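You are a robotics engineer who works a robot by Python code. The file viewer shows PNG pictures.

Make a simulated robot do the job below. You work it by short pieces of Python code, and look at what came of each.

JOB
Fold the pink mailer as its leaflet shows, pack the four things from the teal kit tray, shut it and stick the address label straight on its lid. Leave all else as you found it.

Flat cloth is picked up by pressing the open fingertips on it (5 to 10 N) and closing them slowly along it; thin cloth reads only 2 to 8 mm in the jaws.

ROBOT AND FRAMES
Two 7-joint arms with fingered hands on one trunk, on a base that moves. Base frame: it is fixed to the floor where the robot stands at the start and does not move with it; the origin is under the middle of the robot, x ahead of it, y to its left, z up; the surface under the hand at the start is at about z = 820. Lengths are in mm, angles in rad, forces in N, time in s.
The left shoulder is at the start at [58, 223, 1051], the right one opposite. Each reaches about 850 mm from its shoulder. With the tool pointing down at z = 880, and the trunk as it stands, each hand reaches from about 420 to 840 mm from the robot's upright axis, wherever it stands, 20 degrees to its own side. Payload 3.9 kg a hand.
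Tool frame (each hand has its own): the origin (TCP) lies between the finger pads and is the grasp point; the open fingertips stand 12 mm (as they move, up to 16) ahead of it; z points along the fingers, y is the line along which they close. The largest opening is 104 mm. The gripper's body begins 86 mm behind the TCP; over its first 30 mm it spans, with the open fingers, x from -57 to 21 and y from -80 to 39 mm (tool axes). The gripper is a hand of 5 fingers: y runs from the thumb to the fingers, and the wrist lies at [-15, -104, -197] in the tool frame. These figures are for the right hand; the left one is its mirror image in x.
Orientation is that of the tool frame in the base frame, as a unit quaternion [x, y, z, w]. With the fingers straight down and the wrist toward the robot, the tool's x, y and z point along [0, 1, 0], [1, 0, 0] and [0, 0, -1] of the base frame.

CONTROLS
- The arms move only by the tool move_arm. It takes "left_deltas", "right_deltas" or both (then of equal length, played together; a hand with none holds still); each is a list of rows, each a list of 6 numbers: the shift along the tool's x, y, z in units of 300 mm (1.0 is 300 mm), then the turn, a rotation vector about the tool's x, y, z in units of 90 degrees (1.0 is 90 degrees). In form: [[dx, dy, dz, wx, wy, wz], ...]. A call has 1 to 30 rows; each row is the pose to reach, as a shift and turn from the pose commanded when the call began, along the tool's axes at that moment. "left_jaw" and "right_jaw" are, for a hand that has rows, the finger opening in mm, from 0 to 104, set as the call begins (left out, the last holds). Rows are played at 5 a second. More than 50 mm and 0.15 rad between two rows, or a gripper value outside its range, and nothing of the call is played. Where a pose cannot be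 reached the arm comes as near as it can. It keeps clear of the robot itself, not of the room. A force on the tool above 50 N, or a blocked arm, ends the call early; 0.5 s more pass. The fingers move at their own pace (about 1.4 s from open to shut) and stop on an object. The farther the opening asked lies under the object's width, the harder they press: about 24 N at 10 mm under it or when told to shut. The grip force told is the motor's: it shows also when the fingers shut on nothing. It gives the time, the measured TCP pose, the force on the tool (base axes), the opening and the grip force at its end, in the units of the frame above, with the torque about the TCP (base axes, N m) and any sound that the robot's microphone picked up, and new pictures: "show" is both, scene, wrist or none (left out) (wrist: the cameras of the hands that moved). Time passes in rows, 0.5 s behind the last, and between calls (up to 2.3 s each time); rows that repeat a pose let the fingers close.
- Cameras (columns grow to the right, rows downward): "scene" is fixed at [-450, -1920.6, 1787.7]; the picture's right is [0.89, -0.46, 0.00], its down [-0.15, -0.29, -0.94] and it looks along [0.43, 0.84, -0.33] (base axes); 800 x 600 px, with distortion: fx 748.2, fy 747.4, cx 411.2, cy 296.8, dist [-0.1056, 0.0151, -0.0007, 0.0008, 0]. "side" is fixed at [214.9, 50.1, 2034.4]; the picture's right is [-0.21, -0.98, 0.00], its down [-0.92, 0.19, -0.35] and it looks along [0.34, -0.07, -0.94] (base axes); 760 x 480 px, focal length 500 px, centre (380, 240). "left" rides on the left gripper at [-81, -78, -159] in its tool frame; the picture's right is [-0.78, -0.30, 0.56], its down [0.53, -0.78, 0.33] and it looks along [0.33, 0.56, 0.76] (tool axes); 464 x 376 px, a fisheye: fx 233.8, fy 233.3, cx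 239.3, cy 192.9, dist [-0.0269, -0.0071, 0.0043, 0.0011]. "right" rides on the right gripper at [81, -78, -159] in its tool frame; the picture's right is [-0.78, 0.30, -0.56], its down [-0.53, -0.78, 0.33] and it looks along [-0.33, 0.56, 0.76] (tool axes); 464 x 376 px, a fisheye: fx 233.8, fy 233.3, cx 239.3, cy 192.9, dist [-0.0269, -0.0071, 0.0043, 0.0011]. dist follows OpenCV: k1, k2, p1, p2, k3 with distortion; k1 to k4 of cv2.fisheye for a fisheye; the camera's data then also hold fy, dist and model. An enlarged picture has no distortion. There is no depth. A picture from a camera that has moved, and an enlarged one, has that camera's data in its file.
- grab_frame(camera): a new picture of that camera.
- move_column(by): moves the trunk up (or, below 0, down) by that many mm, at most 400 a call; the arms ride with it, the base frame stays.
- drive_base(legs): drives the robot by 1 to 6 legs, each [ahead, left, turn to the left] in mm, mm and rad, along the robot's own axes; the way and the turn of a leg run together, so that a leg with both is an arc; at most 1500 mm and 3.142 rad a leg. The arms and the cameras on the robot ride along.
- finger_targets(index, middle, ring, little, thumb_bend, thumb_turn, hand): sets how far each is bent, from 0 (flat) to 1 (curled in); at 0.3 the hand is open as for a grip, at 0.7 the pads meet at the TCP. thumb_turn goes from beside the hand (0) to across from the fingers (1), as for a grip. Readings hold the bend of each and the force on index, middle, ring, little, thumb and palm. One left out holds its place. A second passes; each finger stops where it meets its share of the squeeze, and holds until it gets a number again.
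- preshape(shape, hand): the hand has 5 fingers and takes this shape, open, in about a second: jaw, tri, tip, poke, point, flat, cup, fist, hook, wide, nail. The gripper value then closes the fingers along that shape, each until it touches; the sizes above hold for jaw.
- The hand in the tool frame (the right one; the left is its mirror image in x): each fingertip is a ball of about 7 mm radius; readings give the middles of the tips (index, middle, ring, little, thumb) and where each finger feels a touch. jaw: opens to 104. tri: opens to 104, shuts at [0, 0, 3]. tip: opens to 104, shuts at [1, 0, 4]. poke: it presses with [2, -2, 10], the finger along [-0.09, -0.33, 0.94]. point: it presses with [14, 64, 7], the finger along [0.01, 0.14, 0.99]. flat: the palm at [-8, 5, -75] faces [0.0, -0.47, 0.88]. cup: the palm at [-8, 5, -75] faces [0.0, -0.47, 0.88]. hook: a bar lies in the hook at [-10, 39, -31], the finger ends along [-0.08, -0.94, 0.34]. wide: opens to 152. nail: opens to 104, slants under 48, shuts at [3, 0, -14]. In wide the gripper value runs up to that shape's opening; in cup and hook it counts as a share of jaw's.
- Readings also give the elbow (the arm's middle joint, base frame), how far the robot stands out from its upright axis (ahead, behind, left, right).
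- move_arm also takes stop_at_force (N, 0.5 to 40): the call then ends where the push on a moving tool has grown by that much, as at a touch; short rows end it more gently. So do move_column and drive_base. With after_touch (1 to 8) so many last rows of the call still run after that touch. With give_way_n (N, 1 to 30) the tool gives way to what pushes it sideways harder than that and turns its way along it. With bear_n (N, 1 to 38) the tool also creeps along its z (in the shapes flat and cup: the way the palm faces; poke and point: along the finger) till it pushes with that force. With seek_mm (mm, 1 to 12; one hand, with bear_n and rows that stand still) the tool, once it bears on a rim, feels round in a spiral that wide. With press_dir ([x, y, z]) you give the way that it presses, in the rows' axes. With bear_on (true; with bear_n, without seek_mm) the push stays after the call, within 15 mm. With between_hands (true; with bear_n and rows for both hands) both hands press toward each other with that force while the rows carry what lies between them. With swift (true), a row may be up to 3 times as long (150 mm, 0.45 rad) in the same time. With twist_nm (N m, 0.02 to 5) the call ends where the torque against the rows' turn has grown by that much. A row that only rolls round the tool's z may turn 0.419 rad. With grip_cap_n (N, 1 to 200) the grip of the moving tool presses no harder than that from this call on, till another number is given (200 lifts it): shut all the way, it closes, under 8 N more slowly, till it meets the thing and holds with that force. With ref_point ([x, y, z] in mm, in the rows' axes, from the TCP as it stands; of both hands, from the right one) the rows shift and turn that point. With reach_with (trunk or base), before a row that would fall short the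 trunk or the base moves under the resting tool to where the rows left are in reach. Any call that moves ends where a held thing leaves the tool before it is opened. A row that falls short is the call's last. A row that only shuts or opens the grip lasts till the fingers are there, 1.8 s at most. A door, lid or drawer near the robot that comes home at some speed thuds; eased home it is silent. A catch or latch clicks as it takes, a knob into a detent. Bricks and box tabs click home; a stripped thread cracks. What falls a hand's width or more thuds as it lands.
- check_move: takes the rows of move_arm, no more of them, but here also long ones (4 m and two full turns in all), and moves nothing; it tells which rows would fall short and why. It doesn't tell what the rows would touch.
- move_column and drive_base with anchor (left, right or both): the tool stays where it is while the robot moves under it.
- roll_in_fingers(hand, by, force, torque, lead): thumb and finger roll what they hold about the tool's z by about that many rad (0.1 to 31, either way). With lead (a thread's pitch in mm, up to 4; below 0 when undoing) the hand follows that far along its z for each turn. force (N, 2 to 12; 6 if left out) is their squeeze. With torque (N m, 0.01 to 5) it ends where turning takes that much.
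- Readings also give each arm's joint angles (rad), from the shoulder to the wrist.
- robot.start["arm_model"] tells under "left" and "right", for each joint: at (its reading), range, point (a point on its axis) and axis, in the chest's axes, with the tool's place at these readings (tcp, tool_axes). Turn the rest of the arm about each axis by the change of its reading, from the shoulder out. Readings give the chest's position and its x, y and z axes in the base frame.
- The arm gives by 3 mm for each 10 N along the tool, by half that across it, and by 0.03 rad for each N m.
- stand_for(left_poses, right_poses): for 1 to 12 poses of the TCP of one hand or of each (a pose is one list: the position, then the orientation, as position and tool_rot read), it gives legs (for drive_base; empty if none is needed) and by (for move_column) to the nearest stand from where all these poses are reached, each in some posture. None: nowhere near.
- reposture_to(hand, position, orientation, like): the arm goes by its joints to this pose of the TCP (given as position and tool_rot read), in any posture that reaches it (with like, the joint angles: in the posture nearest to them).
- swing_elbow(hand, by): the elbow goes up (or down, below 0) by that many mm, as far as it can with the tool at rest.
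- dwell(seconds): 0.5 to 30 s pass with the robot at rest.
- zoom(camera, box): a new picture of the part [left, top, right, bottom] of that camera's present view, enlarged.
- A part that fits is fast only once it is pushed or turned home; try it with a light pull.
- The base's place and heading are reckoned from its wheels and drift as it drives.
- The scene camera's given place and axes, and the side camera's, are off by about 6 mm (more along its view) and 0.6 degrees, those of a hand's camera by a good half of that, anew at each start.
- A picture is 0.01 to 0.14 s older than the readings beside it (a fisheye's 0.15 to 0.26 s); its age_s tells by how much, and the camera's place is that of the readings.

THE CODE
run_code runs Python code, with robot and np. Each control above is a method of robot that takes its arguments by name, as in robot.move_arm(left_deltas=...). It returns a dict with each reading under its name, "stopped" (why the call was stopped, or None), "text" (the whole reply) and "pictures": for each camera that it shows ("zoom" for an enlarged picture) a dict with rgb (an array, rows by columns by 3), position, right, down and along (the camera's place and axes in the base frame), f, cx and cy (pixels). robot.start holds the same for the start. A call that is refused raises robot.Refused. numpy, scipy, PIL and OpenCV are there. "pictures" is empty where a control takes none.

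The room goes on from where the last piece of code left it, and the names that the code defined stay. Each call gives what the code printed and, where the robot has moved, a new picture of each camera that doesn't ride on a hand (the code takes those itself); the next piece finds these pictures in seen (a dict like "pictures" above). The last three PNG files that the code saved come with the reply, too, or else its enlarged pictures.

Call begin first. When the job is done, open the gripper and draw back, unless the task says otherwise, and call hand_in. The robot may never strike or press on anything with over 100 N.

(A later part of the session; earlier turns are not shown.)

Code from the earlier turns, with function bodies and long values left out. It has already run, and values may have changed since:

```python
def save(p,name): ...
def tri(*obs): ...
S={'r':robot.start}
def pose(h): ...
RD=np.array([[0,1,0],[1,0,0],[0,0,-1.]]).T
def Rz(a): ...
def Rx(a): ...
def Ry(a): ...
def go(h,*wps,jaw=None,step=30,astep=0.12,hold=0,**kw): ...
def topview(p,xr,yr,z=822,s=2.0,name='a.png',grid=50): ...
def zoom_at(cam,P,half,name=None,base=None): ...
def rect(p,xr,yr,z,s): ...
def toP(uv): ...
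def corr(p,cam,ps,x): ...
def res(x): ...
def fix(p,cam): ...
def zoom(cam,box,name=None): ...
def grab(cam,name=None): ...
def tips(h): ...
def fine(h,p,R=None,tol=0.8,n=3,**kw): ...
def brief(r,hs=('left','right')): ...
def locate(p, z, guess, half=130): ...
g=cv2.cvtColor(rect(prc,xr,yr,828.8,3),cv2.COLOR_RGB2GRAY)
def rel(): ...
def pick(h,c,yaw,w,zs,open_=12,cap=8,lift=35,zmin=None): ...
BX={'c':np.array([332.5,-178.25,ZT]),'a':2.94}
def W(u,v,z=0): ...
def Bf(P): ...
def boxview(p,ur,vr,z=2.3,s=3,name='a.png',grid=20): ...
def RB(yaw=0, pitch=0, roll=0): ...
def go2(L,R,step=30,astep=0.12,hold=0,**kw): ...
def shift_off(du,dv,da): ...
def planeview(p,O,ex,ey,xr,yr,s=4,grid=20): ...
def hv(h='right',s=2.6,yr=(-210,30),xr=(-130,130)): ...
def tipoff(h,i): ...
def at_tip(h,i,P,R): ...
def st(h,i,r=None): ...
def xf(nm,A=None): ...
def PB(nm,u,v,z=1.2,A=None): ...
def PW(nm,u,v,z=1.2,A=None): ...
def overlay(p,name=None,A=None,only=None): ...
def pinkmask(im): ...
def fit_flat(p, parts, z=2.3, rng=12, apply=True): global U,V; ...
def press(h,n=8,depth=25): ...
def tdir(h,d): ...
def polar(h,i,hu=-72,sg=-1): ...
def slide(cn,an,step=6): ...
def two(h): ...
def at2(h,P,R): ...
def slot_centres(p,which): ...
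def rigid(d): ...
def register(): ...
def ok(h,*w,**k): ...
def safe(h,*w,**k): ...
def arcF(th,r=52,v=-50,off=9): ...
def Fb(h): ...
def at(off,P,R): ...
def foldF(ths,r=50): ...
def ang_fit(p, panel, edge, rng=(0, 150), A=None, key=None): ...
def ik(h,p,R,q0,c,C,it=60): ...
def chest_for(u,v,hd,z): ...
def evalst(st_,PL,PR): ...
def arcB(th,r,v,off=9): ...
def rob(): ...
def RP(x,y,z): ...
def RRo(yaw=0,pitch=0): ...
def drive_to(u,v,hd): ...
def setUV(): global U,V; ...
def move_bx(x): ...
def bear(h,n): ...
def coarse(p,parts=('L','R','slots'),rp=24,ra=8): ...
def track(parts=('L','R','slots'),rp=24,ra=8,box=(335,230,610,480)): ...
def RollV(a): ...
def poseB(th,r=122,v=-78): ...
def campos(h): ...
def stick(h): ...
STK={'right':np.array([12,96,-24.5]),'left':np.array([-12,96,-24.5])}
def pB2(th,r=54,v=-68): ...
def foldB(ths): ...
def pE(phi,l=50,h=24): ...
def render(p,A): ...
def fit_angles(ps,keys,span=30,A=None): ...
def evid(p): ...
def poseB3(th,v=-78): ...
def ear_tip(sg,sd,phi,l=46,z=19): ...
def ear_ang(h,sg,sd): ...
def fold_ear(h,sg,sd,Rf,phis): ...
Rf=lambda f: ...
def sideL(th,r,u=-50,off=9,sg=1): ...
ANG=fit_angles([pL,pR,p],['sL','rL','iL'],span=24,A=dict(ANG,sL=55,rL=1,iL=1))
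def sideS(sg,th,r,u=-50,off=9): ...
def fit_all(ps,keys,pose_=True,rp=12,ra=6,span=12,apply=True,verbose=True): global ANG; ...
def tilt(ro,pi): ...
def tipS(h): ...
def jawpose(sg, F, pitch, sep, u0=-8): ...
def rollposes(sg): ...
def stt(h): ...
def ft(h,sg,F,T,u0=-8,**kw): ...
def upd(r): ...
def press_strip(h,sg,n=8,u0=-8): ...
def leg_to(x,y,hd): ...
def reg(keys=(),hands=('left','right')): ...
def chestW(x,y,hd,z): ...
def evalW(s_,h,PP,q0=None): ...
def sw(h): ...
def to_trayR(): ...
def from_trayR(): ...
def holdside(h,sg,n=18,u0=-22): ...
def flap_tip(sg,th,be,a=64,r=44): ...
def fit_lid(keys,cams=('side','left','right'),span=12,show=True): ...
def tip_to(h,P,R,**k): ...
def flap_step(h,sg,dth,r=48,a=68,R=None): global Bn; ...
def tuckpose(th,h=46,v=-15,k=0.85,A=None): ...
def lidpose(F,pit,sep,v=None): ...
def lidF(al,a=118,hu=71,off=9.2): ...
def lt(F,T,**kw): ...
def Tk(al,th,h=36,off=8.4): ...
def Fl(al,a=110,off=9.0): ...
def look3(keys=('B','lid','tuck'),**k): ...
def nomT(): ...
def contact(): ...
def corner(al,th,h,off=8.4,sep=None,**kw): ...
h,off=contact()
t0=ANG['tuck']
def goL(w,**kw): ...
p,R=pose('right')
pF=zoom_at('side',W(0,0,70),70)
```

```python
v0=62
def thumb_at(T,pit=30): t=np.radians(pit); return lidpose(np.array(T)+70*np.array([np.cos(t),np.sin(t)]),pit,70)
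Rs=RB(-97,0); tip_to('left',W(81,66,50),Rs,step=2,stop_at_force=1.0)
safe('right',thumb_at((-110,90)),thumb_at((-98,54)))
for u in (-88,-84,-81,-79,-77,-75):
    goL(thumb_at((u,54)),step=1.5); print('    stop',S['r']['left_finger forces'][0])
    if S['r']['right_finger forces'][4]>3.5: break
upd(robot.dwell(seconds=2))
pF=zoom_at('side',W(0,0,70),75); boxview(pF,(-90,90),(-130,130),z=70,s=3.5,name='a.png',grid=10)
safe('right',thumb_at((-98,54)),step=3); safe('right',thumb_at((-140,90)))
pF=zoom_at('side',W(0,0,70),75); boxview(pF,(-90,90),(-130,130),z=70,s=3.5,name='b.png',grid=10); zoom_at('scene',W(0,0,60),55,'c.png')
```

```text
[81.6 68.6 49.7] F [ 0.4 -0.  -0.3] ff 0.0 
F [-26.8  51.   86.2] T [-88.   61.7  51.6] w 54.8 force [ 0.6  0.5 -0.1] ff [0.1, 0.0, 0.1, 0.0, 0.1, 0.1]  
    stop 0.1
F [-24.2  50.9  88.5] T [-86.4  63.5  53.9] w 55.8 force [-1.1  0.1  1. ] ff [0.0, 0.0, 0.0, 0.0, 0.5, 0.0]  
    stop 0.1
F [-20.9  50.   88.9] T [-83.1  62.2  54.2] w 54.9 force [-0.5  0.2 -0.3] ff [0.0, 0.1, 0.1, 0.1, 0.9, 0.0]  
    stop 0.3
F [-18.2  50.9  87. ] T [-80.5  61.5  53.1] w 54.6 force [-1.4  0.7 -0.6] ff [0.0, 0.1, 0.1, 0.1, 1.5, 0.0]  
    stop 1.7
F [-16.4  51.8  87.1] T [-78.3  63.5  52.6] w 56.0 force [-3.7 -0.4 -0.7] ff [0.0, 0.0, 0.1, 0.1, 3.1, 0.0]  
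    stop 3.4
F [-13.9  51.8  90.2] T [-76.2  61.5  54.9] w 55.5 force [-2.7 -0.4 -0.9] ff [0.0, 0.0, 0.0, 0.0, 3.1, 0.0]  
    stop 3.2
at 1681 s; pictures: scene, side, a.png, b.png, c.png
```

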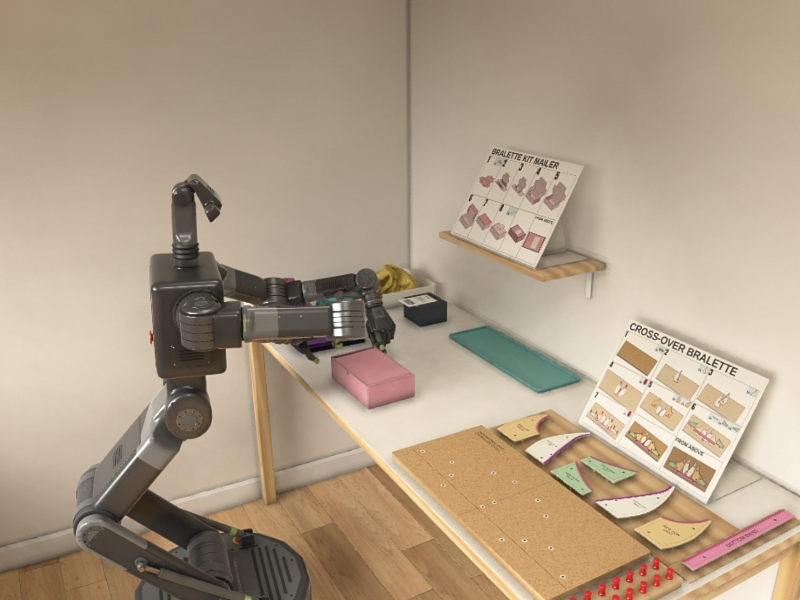

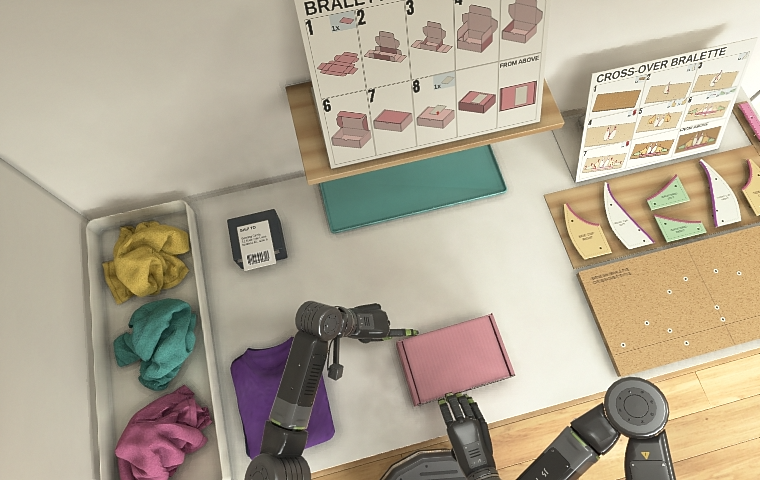

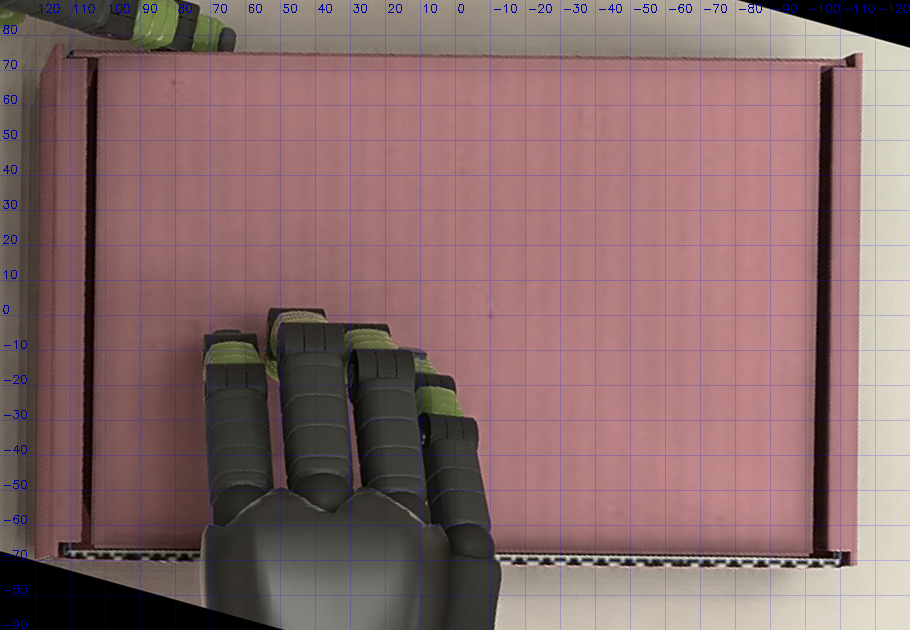

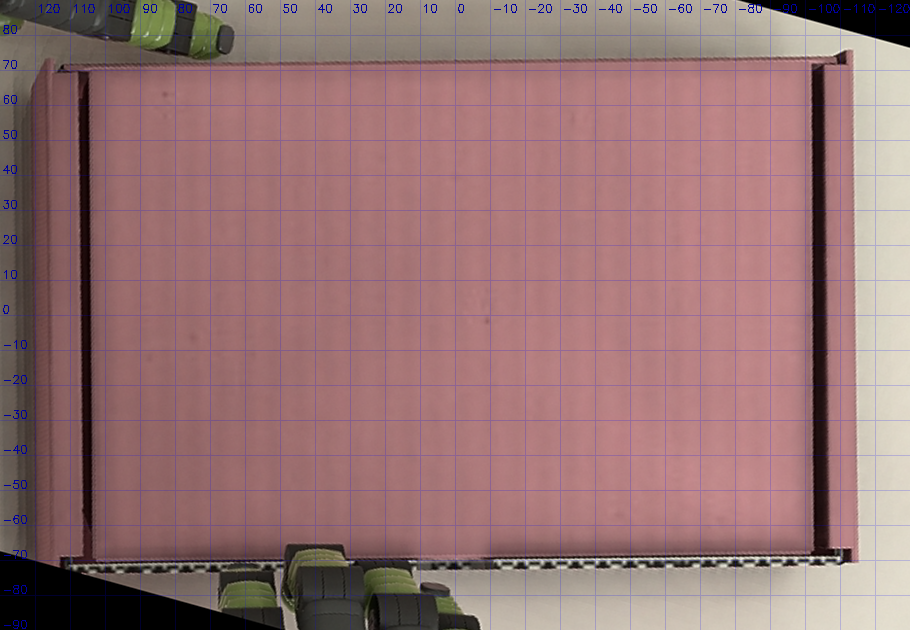

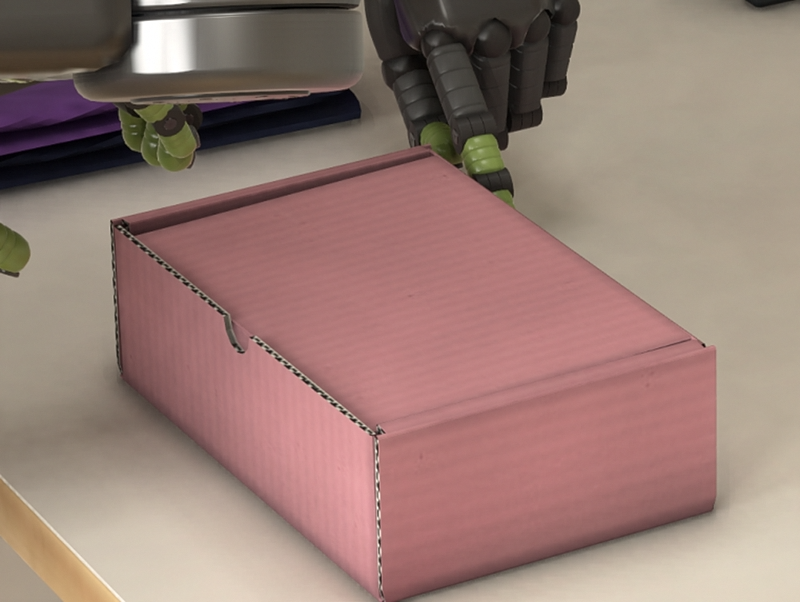

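```python
tip_to('left',W(100,70,60),Rs,step=6); safe('left',at(STK['left'],W(100,170,130),RB(-85,0)),(np.array([400,150,1000]),Rz(-20)@RD))
upd(robot.preshape(shape='tip',hand='left'))
safe('right',(W(-120,-100,150),RB(10,10)),(W(-90,-260,170),RB(25,0)))
ANG.update(F=90,B=90.8,lid=90,tuck=89)
pS=zoom('side',(215,195,300,285)); pC=zoom('scene',(385,280,460,336),'b.png'); save(pS,'a.png')
topview(pS,(580,800),(190,370),z=885,s=3.5,name='c.png',grid=10)
print(S['r']['left_fingertips'],S['r']['left_width'])
```

```text
[100.1  68.3  59.1] F [ 0.7 -0.7 -0.5] ff 0.0 
[[0.4, 57.6, 2.6], [8.4, -4.2, -47.2], [24.9, -7.2, -56.1], [37.7, -8.2, -62.2], [0.6, -60.7, 1.7]] 96.6
at 1691 s; pictures: scene, side, b.png, a.png, c.png
```

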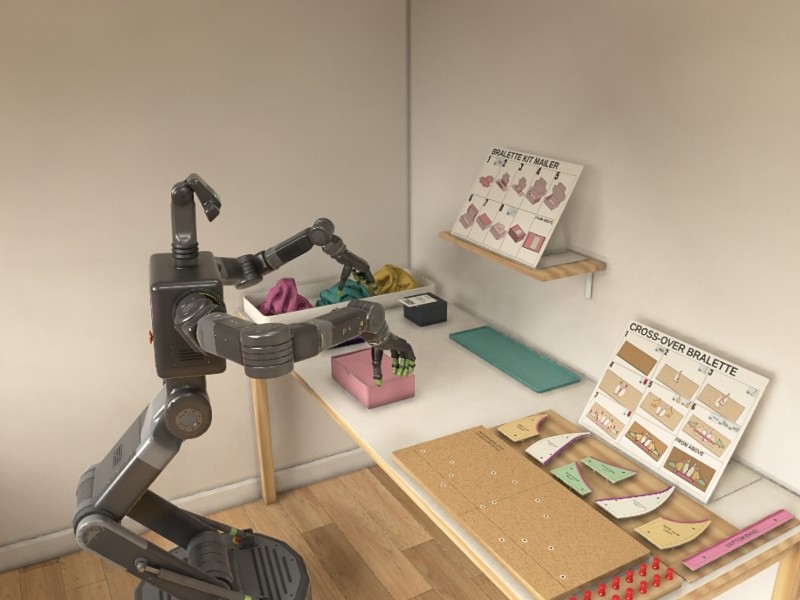

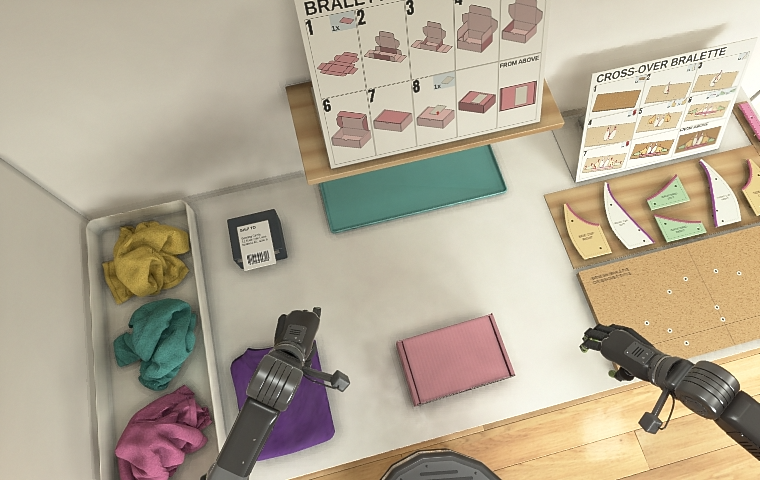

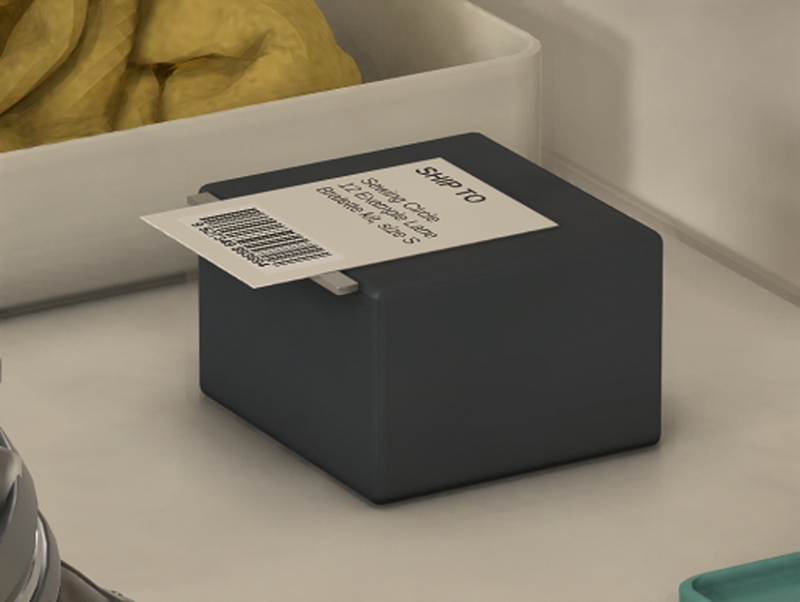

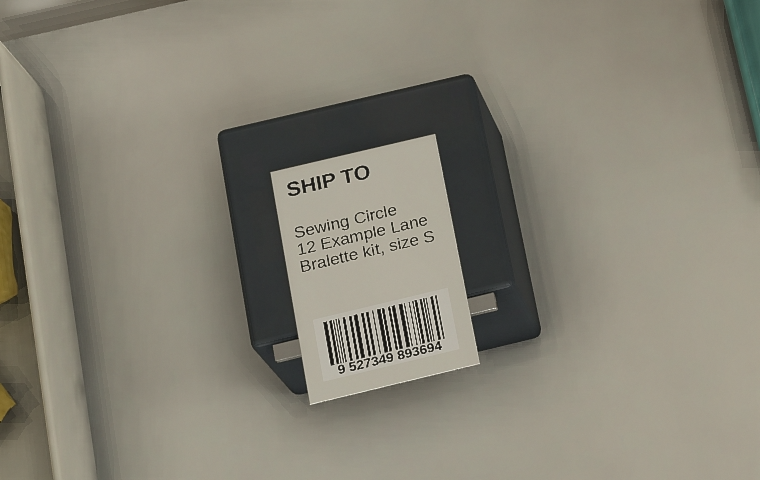

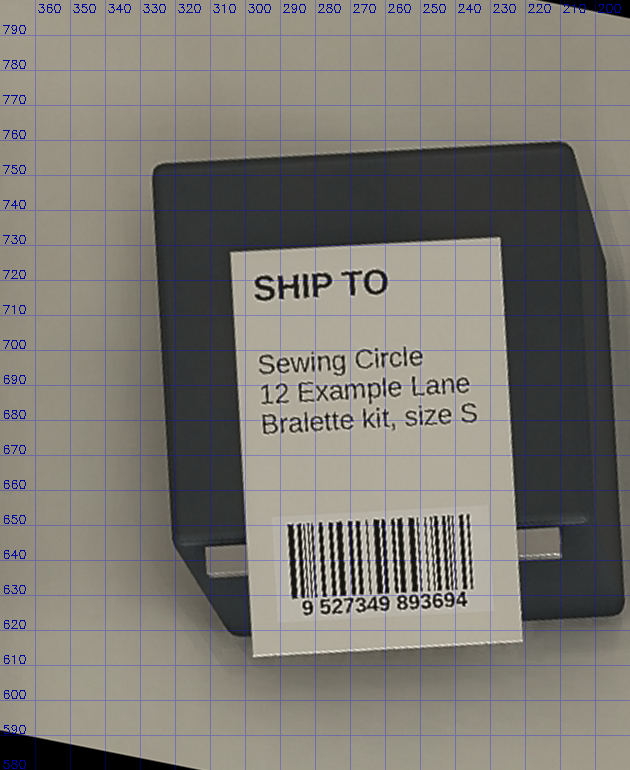

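```python
import inspect
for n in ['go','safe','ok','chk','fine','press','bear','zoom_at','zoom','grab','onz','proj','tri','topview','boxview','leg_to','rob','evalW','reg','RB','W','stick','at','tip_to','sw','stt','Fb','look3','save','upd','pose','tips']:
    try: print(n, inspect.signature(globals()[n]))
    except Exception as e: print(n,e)
print(pose('left'),pose('right'),rob())
p=zoom_at('side',np.array([672,263,888]),130,'z_side.png')
p2=zoom_at('scene',np.array([672,263,888]),130,'z_scene.png')
g=grab('side'); save(g['rgb'],'g_side.png') if 'rgb' in g else None
```

```text
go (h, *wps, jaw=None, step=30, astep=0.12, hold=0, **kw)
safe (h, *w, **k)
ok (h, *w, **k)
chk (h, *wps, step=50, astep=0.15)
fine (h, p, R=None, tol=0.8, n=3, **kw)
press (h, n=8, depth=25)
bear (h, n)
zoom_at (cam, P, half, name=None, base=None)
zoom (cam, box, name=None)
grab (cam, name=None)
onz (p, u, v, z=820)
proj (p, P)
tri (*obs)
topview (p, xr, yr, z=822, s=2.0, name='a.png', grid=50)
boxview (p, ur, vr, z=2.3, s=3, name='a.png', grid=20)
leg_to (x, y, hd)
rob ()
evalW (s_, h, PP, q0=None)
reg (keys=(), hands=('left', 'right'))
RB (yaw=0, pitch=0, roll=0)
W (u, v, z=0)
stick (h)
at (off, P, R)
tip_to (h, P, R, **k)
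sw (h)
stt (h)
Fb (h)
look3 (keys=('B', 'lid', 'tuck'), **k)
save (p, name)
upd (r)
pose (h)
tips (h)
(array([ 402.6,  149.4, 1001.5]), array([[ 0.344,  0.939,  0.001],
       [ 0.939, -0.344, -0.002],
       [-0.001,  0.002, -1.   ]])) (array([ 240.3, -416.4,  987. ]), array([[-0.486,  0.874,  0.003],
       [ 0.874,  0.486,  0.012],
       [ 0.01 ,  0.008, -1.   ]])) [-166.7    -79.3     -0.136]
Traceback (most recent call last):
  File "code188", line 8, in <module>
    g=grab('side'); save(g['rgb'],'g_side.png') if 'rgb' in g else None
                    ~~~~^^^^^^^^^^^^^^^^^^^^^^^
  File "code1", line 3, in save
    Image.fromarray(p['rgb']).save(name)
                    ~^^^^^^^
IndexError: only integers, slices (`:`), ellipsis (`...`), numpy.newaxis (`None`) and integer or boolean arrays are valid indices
at 1695 s; pictures: z_side.png, z_scene.png
```

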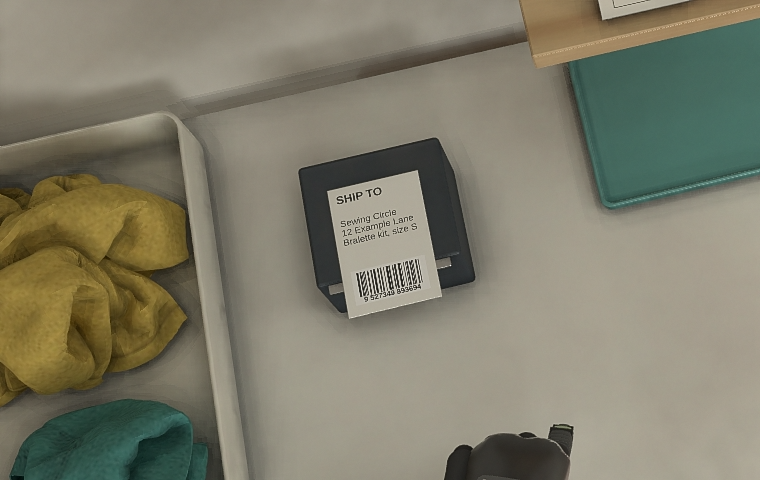

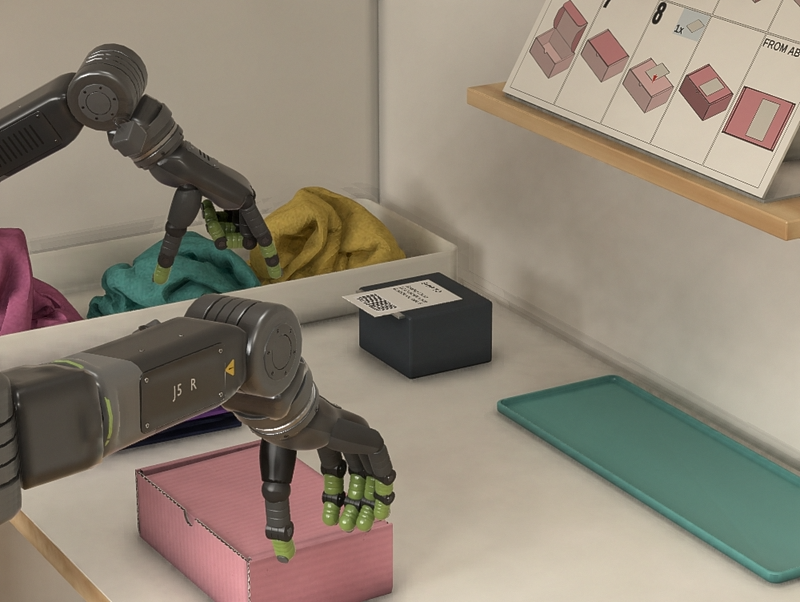

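```python
p=zoom_at('side',np.array([672,263,888]),65,'z_side.png')
p2=zoom_at('scene',np.array([672,263,888]),66,'z_scene.png')
print(p['rgb'].shape,p2['rgb'].shape)
g=grab('scene','g_scene.png')
```

```text
(480, 760, 3) (602, 800, 3)
at 1700 s; pictures: z_side.png, z_scene.png, g_scene.png
```

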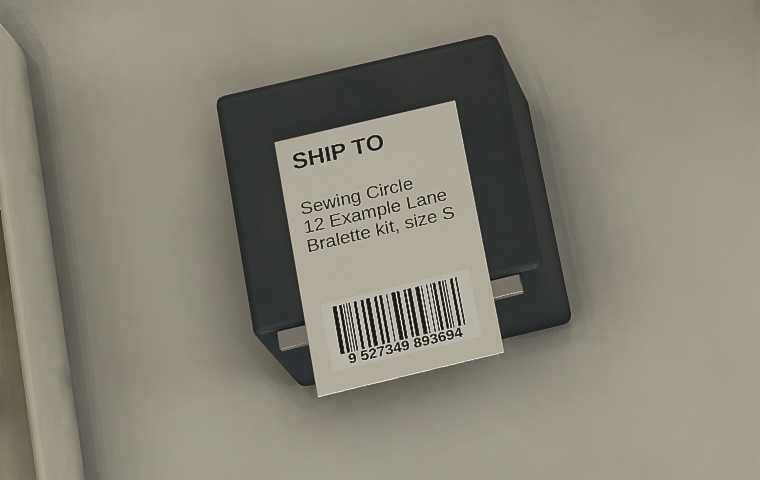

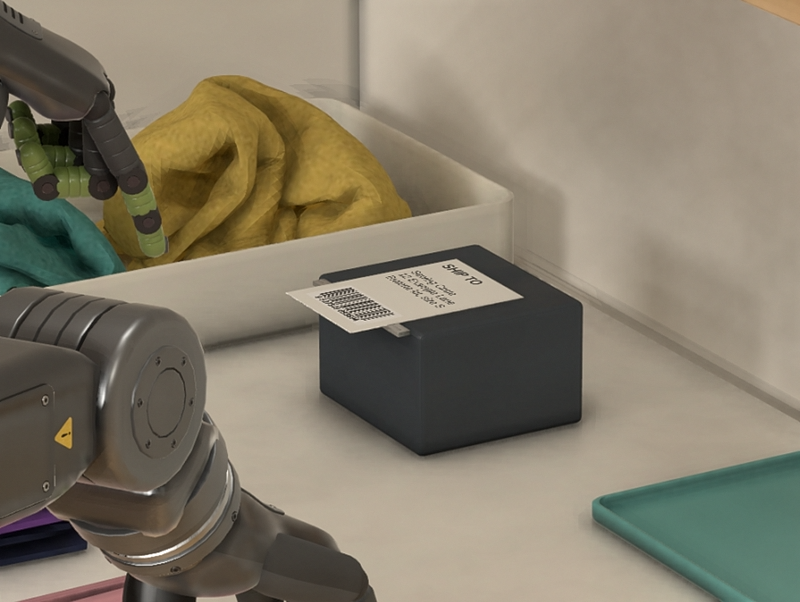

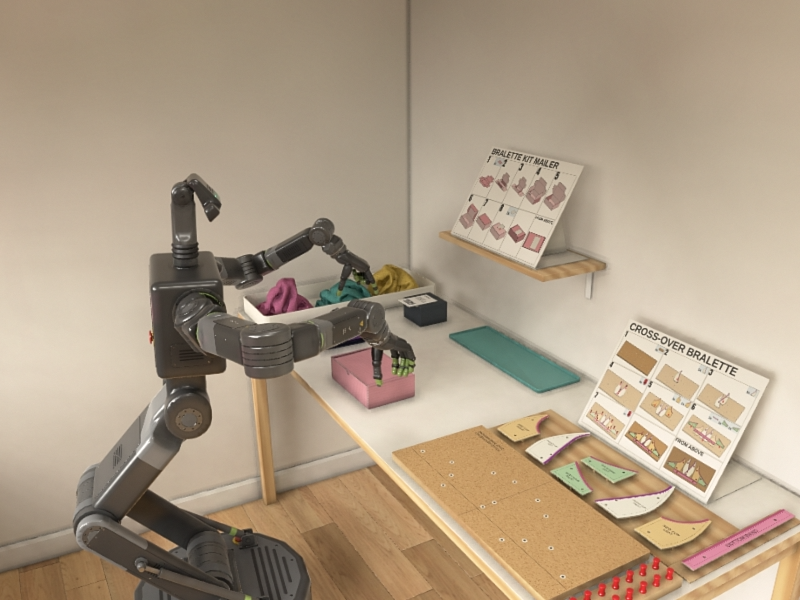

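```python
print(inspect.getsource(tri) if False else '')
cs={'FL':((318.5,397),(286,292.5)),'FR':((503.5,351.5),(351,333)),'BR':((455,100.5),(523.5,296.5)),'BL':((275,142),(452,260))}
LB={}
for k,(a,b) in cs.items():
    try:
        r=tri((p,*a),(p2,*b))
    except Exception as e:
        r=tri((p,a),(p2,b))
    print(k,r)
z=zoom('scene',[485,195,565,260],'z_leaf.png')
```

```text
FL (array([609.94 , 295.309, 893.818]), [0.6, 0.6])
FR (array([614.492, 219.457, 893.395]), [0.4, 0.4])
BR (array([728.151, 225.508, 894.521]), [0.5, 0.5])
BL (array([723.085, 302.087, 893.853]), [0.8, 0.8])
at 1702 s; pictures: z_leaf.png
```

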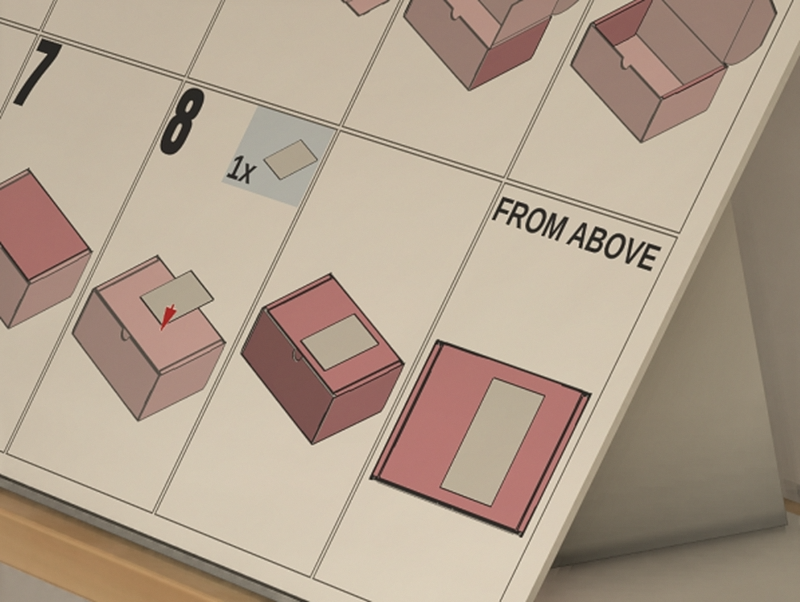

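```python
import cv2
z=zoom('scene',[518,224,550,256],'z_leaf2.png')
print(z['rgb'].shape)
src=np.float32([[439,341],[591,393],[522,536],[371,478]])
Wd,Dp=1.0,1.0
Hm=cv2.getPerspectiveTransform(src,np.float32([[0,0],[1,0],[1,1],[0,1]]))
print(cv2.perspectiveTransform(np.float32([[[493,377],[545,396],[491,506],[440,487]]]),Hm))
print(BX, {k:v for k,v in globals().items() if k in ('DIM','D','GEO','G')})
```

```text
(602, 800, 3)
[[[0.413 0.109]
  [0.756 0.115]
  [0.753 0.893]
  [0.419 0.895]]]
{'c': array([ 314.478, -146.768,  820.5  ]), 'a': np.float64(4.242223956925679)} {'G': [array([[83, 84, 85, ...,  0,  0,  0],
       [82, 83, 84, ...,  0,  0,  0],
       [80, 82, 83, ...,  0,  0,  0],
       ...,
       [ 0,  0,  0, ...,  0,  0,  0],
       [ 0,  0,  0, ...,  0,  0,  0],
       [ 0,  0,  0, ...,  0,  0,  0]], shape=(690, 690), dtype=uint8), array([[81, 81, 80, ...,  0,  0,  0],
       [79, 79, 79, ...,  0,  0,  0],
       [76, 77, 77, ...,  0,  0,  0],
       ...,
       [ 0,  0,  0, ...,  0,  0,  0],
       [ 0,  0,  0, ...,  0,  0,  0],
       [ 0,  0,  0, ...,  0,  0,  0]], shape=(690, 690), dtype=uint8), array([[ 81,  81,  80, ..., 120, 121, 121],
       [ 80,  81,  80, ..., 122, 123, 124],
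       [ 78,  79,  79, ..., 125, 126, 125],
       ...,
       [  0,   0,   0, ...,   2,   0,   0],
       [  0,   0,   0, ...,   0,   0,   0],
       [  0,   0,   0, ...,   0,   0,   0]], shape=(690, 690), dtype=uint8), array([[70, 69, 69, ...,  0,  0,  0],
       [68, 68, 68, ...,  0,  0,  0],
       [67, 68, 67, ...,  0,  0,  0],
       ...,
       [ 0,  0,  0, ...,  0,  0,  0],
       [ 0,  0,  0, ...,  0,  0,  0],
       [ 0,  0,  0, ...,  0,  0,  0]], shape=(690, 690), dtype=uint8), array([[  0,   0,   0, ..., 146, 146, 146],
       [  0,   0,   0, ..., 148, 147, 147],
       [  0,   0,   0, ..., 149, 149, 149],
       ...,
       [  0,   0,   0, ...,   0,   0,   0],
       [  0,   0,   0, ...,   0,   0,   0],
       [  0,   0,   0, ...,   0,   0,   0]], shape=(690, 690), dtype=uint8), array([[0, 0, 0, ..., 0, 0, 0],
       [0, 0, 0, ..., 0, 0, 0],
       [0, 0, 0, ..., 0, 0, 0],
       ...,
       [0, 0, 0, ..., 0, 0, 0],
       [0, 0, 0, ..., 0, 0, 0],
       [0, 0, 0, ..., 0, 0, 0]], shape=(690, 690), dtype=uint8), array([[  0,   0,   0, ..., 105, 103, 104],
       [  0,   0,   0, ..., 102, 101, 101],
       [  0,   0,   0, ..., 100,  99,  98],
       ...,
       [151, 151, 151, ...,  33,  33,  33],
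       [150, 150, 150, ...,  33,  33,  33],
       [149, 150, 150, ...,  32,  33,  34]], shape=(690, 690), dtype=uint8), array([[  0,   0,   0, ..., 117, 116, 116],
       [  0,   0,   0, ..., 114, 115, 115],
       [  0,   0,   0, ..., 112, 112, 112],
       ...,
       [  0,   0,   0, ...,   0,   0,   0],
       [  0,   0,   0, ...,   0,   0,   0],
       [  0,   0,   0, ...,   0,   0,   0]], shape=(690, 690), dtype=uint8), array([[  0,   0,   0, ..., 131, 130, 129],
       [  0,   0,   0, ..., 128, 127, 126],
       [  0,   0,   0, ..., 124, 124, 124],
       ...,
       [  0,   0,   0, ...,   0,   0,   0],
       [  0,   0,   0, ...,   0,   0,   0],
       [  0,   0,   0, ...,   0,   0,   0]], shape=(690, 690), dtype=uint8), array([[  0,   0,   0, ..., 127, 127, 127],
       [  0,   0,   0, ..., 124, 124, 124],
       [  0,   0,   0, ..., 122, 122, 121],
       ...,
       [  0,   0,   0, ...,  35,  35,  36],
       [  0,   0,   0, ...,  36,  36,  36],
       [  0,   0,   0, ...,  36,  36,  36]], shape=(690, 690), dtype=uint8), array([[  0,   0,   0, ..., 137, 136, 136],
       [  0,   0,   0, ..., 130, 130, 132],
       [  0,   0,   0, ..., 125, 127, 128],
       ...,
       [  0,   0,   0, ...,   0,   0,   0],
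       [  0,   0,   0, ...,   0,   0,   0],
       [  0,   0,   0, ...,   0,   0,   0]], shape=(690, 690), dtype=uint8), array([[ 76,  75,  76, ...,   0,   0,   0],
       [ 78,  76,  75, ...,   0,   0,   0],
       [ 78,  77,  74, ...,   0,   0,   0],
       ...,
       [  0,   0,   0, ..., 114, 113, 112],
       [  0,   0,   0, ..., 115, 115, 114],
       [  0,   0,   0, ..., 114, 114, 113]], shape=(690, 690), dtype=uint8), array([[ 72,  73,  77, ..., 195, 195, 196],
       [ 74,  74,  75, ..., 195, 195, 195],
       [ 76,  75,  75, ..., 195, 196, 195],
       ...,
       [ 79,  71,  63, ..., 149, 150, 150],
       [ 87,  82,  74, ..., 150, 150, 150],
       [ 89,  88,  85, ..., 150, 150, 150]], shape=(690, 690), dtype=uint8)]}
at 1704 s; pictures: z_leaf2.png
```

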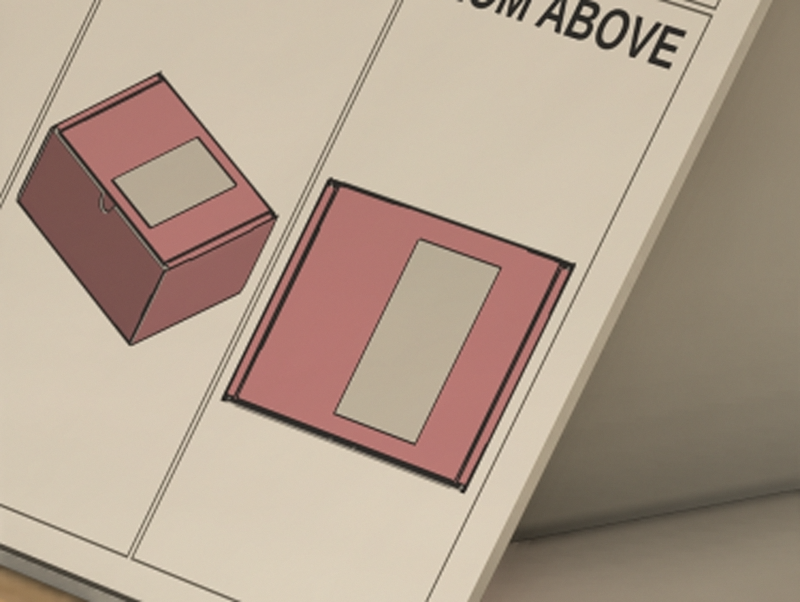

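```python
am=robot.start['arm_model']
for h in ['left','right']:
    m=am[h]
    print(h, type(m), m.keys() if isinstance(m,dict) else len(m))
    js=m['joints'] if isinstance(m,dict) and 'joints' in m else m
    for j in js:
        print('  ',j)
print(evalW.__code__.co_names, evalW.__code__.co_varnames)
print(stt('left'))
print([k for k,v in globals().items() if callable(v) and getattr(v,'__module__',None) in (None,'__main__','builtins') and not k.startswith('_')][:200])
```

```text
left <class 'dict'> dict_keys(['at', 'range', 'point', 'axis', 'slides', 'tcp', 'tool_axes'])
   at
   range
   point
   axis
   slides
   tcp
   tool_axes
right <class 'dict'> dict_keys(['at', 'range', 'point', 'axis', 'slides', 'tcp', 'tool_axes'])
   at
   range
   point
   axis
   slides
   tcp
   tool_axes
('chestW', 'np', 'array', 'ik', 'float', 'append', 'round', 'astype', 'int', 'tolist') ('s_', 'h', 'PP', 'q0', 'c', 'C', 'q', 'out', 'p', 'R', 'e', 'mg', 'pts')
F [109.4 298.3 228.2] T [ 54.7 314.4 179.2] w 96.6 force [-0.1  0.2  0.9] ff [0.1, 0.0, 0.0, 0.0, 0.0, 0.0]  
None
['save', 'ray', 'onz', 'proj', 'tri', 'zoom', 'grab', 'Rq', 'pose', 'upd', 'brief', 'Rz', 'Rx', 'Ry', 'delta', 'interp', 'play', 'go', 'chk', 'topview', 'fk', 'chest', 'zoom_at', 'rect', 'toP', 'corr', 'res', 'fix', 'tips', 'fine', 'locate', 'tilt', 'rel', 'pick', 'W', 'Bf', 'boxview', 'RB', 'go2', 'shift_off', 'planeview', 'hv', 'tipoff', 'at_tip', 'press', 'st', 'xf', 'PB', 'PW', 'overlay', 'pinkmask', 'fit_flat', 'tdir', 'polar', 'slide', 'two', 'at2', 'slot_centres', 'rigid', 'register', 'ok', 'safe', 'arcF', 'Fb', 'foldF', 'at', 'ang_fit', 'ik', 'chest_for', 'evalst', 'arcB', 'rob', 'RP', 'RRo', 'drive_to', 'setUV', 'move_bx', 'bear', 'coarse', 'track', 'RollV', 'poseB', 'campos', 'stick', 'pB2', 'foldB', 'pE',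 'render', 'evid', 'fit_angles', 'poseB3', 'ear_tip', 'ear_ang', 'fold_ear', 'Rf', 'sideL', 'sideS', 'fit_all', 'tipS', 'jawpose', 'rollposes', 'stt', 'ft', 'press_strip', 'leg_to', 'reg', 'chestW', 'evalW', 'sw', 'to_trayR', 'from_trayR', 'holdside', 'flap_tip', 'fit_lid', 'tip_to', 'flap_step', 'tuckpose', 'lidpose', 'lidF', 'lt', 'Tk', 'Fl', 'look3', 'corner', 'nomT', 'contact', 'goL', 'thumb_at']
at 1704 s; pictures: none, as the robot has not moved
```

```python
print(am['left']['range'], am['right']['range'])
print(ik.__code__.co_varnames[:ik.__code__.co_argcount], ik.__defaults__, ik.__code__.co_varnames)
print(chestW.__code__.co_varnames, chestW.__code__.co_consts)
def RU(yaw,phi): return Rz(yaw)@Ry(-(90-phi))@RD@Rz(180)
print(RU(0,10).round(2)); print(RB(0,80,0).round(2))
Pl=np.array([620,257,894.]); Pb=W(-50,-19,95)
for s_ in [(-166,-79,-7.8,1175),(-100,0,0,1100),(-100,0,0,1000),(-200,-100,0,1050)]:
  for h in ['left','right']:
    for nm,R in [('up',RU(3,10)),('dn',Rz(3)@Ry(-68)@RD)]:
        print(s_,h,nm,evalW(s_,h,[(Pl,R),(Pb,R)]))
```

```text
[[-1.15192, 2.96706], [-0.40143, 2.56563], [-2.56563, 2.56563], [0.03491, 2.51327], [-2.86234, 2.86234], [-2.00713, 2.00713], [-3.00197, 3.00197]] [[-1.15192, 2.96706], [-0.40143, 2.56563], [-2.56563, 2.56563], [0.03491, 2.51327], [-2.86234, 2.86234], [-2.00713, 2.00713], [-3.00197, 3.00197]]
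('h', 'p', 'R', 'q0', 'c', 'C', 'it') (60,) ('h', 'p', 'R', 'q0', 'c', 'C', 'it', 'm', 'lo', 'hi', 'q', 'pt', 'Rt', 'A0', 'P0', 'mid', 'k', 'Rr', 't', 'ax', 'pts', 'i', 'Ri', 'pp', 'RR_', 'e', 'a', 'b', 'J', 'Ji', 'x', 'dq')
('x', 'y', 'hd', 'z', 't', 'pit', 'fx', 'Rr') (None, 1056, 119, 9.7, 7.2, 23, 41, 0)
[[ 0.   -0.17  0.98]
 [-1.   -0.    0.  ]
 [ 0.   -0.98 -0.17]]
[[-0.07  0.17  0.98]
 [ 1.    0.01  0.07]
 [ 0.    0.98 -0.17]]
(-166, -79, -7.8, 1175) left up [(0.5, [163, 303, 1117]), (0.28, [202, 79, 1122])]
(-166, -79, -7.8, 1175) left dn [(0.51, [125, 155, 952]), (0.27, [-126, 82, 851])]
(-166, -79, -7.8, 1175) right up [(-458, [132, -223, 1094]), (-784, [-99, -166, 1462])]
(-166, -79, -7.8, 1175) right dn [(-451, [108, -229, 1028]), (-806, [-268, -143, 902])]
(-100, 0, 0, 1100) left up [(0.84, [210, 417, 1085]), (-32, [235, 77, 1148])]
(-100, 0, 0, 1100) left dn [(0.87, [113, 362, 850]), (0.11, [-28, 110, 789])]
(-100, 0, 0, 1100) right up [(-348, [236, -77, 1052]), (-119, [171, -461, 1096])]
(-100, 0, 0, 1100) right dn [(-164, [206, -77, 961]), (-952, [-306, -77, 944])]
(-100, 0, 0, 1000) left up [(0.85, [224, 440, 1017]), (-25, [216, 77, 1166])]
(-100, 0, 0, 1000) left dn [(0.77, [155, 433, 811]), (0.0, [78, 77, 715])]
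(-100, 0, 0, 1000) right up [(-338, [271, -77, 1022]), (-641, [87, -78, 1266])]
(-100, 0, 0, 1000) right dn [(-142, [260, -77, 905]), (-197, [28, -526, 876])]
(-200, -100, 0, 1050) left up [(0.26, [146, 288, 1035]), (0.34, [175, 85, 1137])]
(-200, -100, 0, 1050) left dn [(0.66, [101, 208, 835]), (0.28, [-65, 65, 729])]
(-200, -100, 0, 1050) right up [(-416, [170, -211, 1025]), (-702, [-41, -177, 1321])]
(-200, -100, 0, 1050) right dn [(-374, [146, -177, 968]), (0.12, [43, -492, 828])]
at 1704 s; pictures: none, as the robot has not moved
```

```python
r=robot.dwell(seconds=0.5); upd(r)
print([k for k in r.keys()])
print(r['text'])
```

```text
['stopped', 'text', 'clock', 'left_position', 'left_tool_rot', 'left_force', 'left_mean force', 'left_ft_torque', 'left_width', 'left_grip_force', 'left_shape', 'left_bend', 'left_finger forces', 'left_fingertips', 'left_joint angles', 'left_elbow', 'right_position', 'right_tool_rot', 'right_force', 'right_mean force', 'right_ft_torque', 'right_width', 'right_grip_force', 'right_shape', 'right_bend', 'right_finger forces', 'right_fingertips', 'right_joint angles', 'right_elbow', 'trunk travel left (down, up)', 'robot x, y, heading', 'stands out', 'chest position', 'chest axes', 'pictures']
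clock: 1706.4
left_position: [402.4, 149.6, 1001.6]
left_tool_rot: [0.82, 0.573, 0.0, 0.001]
left_force: [0.4, -0.5, 0.6]
left_mean force: [-0.02, 0.08, -0.13]
left_ft_torque: [-0.01, 0.01, -0.02]
left_width: 96.6
left_grip_force: 0.1
left_shape: tip
left_bend: [0.32, 0.93, 0.95, 0.96, 0.3, 0.97]
left_finger forces: [0.0, 0.1, 0.0, 0.0, 0.0, 0.1]
left_fingertips: [[0.4, 57.6, 2.6], [8.4, -4.2, -47.2], [24.9, -7.2, -56.1], [37.7, -8.2, -62.2], [0.6, -60.7, 1.7]]
left_joint angles: [1.005, 0.932, -0.578, 1.792, 1.056, -1.482, 0.34]
left_elbow: [98.6, 362.8, 1056.1]
right_position: [240.3, -416.4, 986.9]
right_tool_rot: [0.508, 0.861, 0.006, -0.001]
right_force: [0.1, 0.6, 0.2]
right_mean force: [0.29, -0.24, -0.17]
right_ft_torque: [-0.02, 0.03, -0.04]
right_width: 54.2
right_grip_force: 0.0
right_shape: jaw
right_bend: [0.49, 0.49, 0.49, 0.49, 0.5, 1.0]
right_finger forces: [0.1, 0.1, 0.0, 0.1, 0.1, 0.0]
right_fingertips: [[6.4, 34.3, 4.5], [-10.9, 34.7, 3.7], [-27.2, 35.1, 0.3], [-41.8, 37.0, -11.9], [0.4, -35.6, 4.0]]
right_joint angles: [2.154, 1.26, -2.115, 2.011, 1.66, -0.822, 0.077]
right_elbow: [-110.5, -624.9, 1208.6]
trunk travel left (down, up): [-274.0, 117.0]
robot x, y, heading: [-166.7, -79.3, -0.136]
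stands out: [596.0, 381.0, 559.0, 603.0]
chest position: [-180.8, -80.4, 1160.9]
chest axes: [[0.9892, -0.138, -0.0505], [0.1381, 0.9904, 0.0001], [0.05, -0.0071, 0.9987]]
at 1707 s; pictures: scene, side
```

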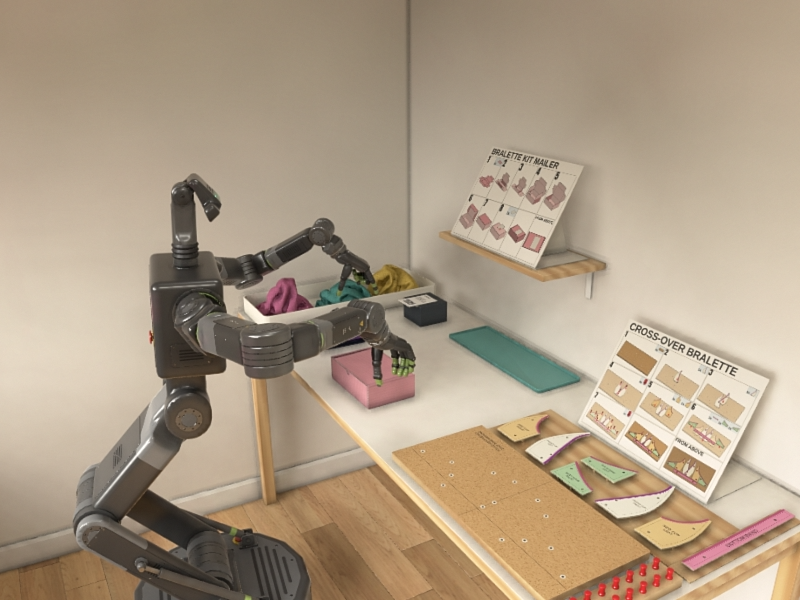

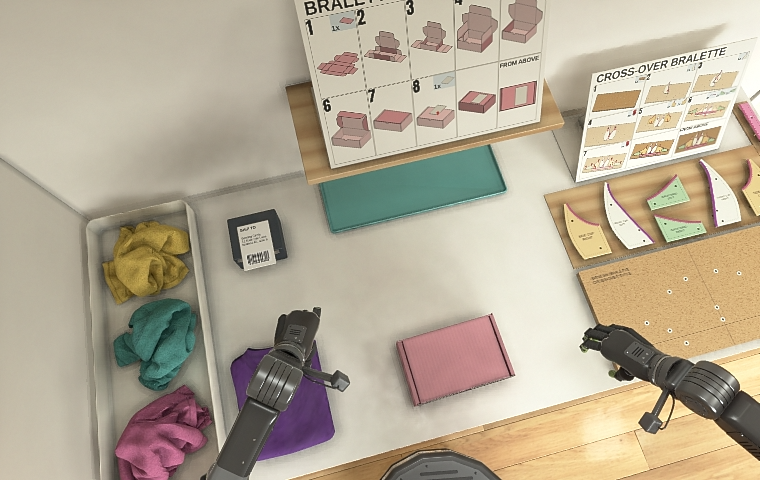

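```python
wr=np.array([15,-104,-197.]); Pw=np.array([280,200,1160.])
wps=[]
for t in np.linspace(0,1,7):
    R=Rx(-180*t)@Ry(-(40+60*t))@RD
    wps.append((Pw-R@wr,R))
print([w[0].round() for w in wps])
print(ok('left',*wps))
print(evalW((-166,-79,-7.8,1161),'left',wps))
```

```text
[array([ 486.,  185., 1076.]), array([ 498.,  164., 1127.]), array([ 503.,  185., 1169.]), array([ 501.,  230., 1175.]), array([ 492.,  267., 1139.]), array([ 477.,  265., 1077.]), array([ 456.,  215., 1023.])]
None
[(0.6, [66, 409, 1104]), (0.6, [68, 402, 1082]), (0.6, [70, 389, 1049]), (0.6, [87, 281, 940]), (0.57, [104, 173, 914]), (0.35, [116, 101, 925]), (0.16, [125, 40, 954])]
at 1709 s; pictures: scene, side
```

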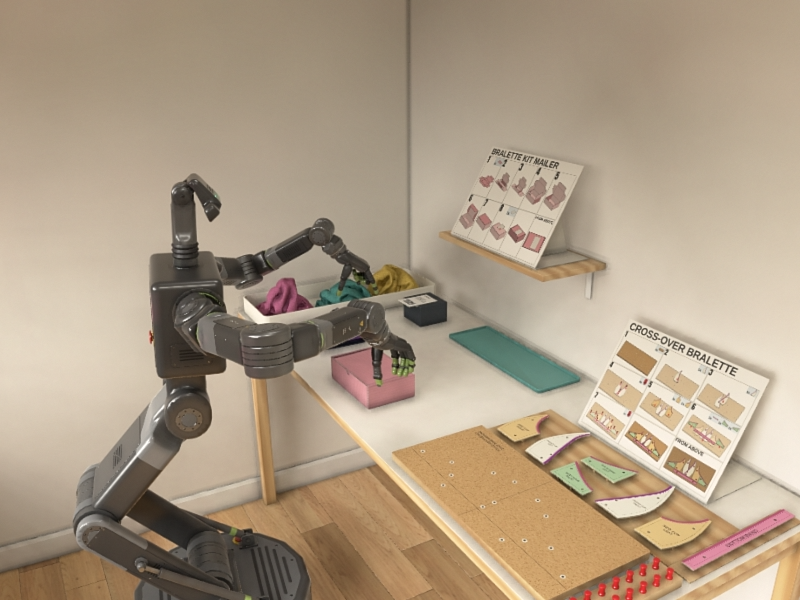

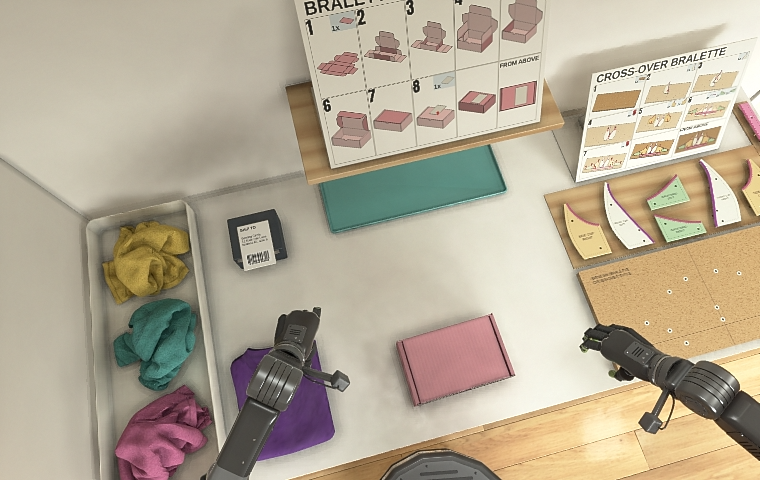

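```python
r=safe('left',*wps[:4])
r=robot.dwell(seconds=0.5); upd(r); print(r['left_joint angles'],r['left_elbow'])
r=safe('left',*wps[4:])
r=robot.preshape(shape='tri',hand='left'); upd(r); print(r['left_joint angles'],r['left_elbow'],r['left_position'],r['left_fingertips'])
```

```text
[0.679, 0.26, 0.185, 1.923, -0.154, -1.033, 1.745] [101.9, 193.3, 917.2]
[0.771, -0.028, 0.424, 1.922, -0.103, -1.847, 2.789] [115.5, 101.9, 926.0] [454.7, 216.4, 1023.1] [[-9.0, 59.2, 2.8], [8.9, 54.9, 3.9], [24.9, -7.2, -56.1], [37.7, -8.2, -62.2], [0.6, -60.7, 1.7]]
at 1723 s; pictures: scene, side
```

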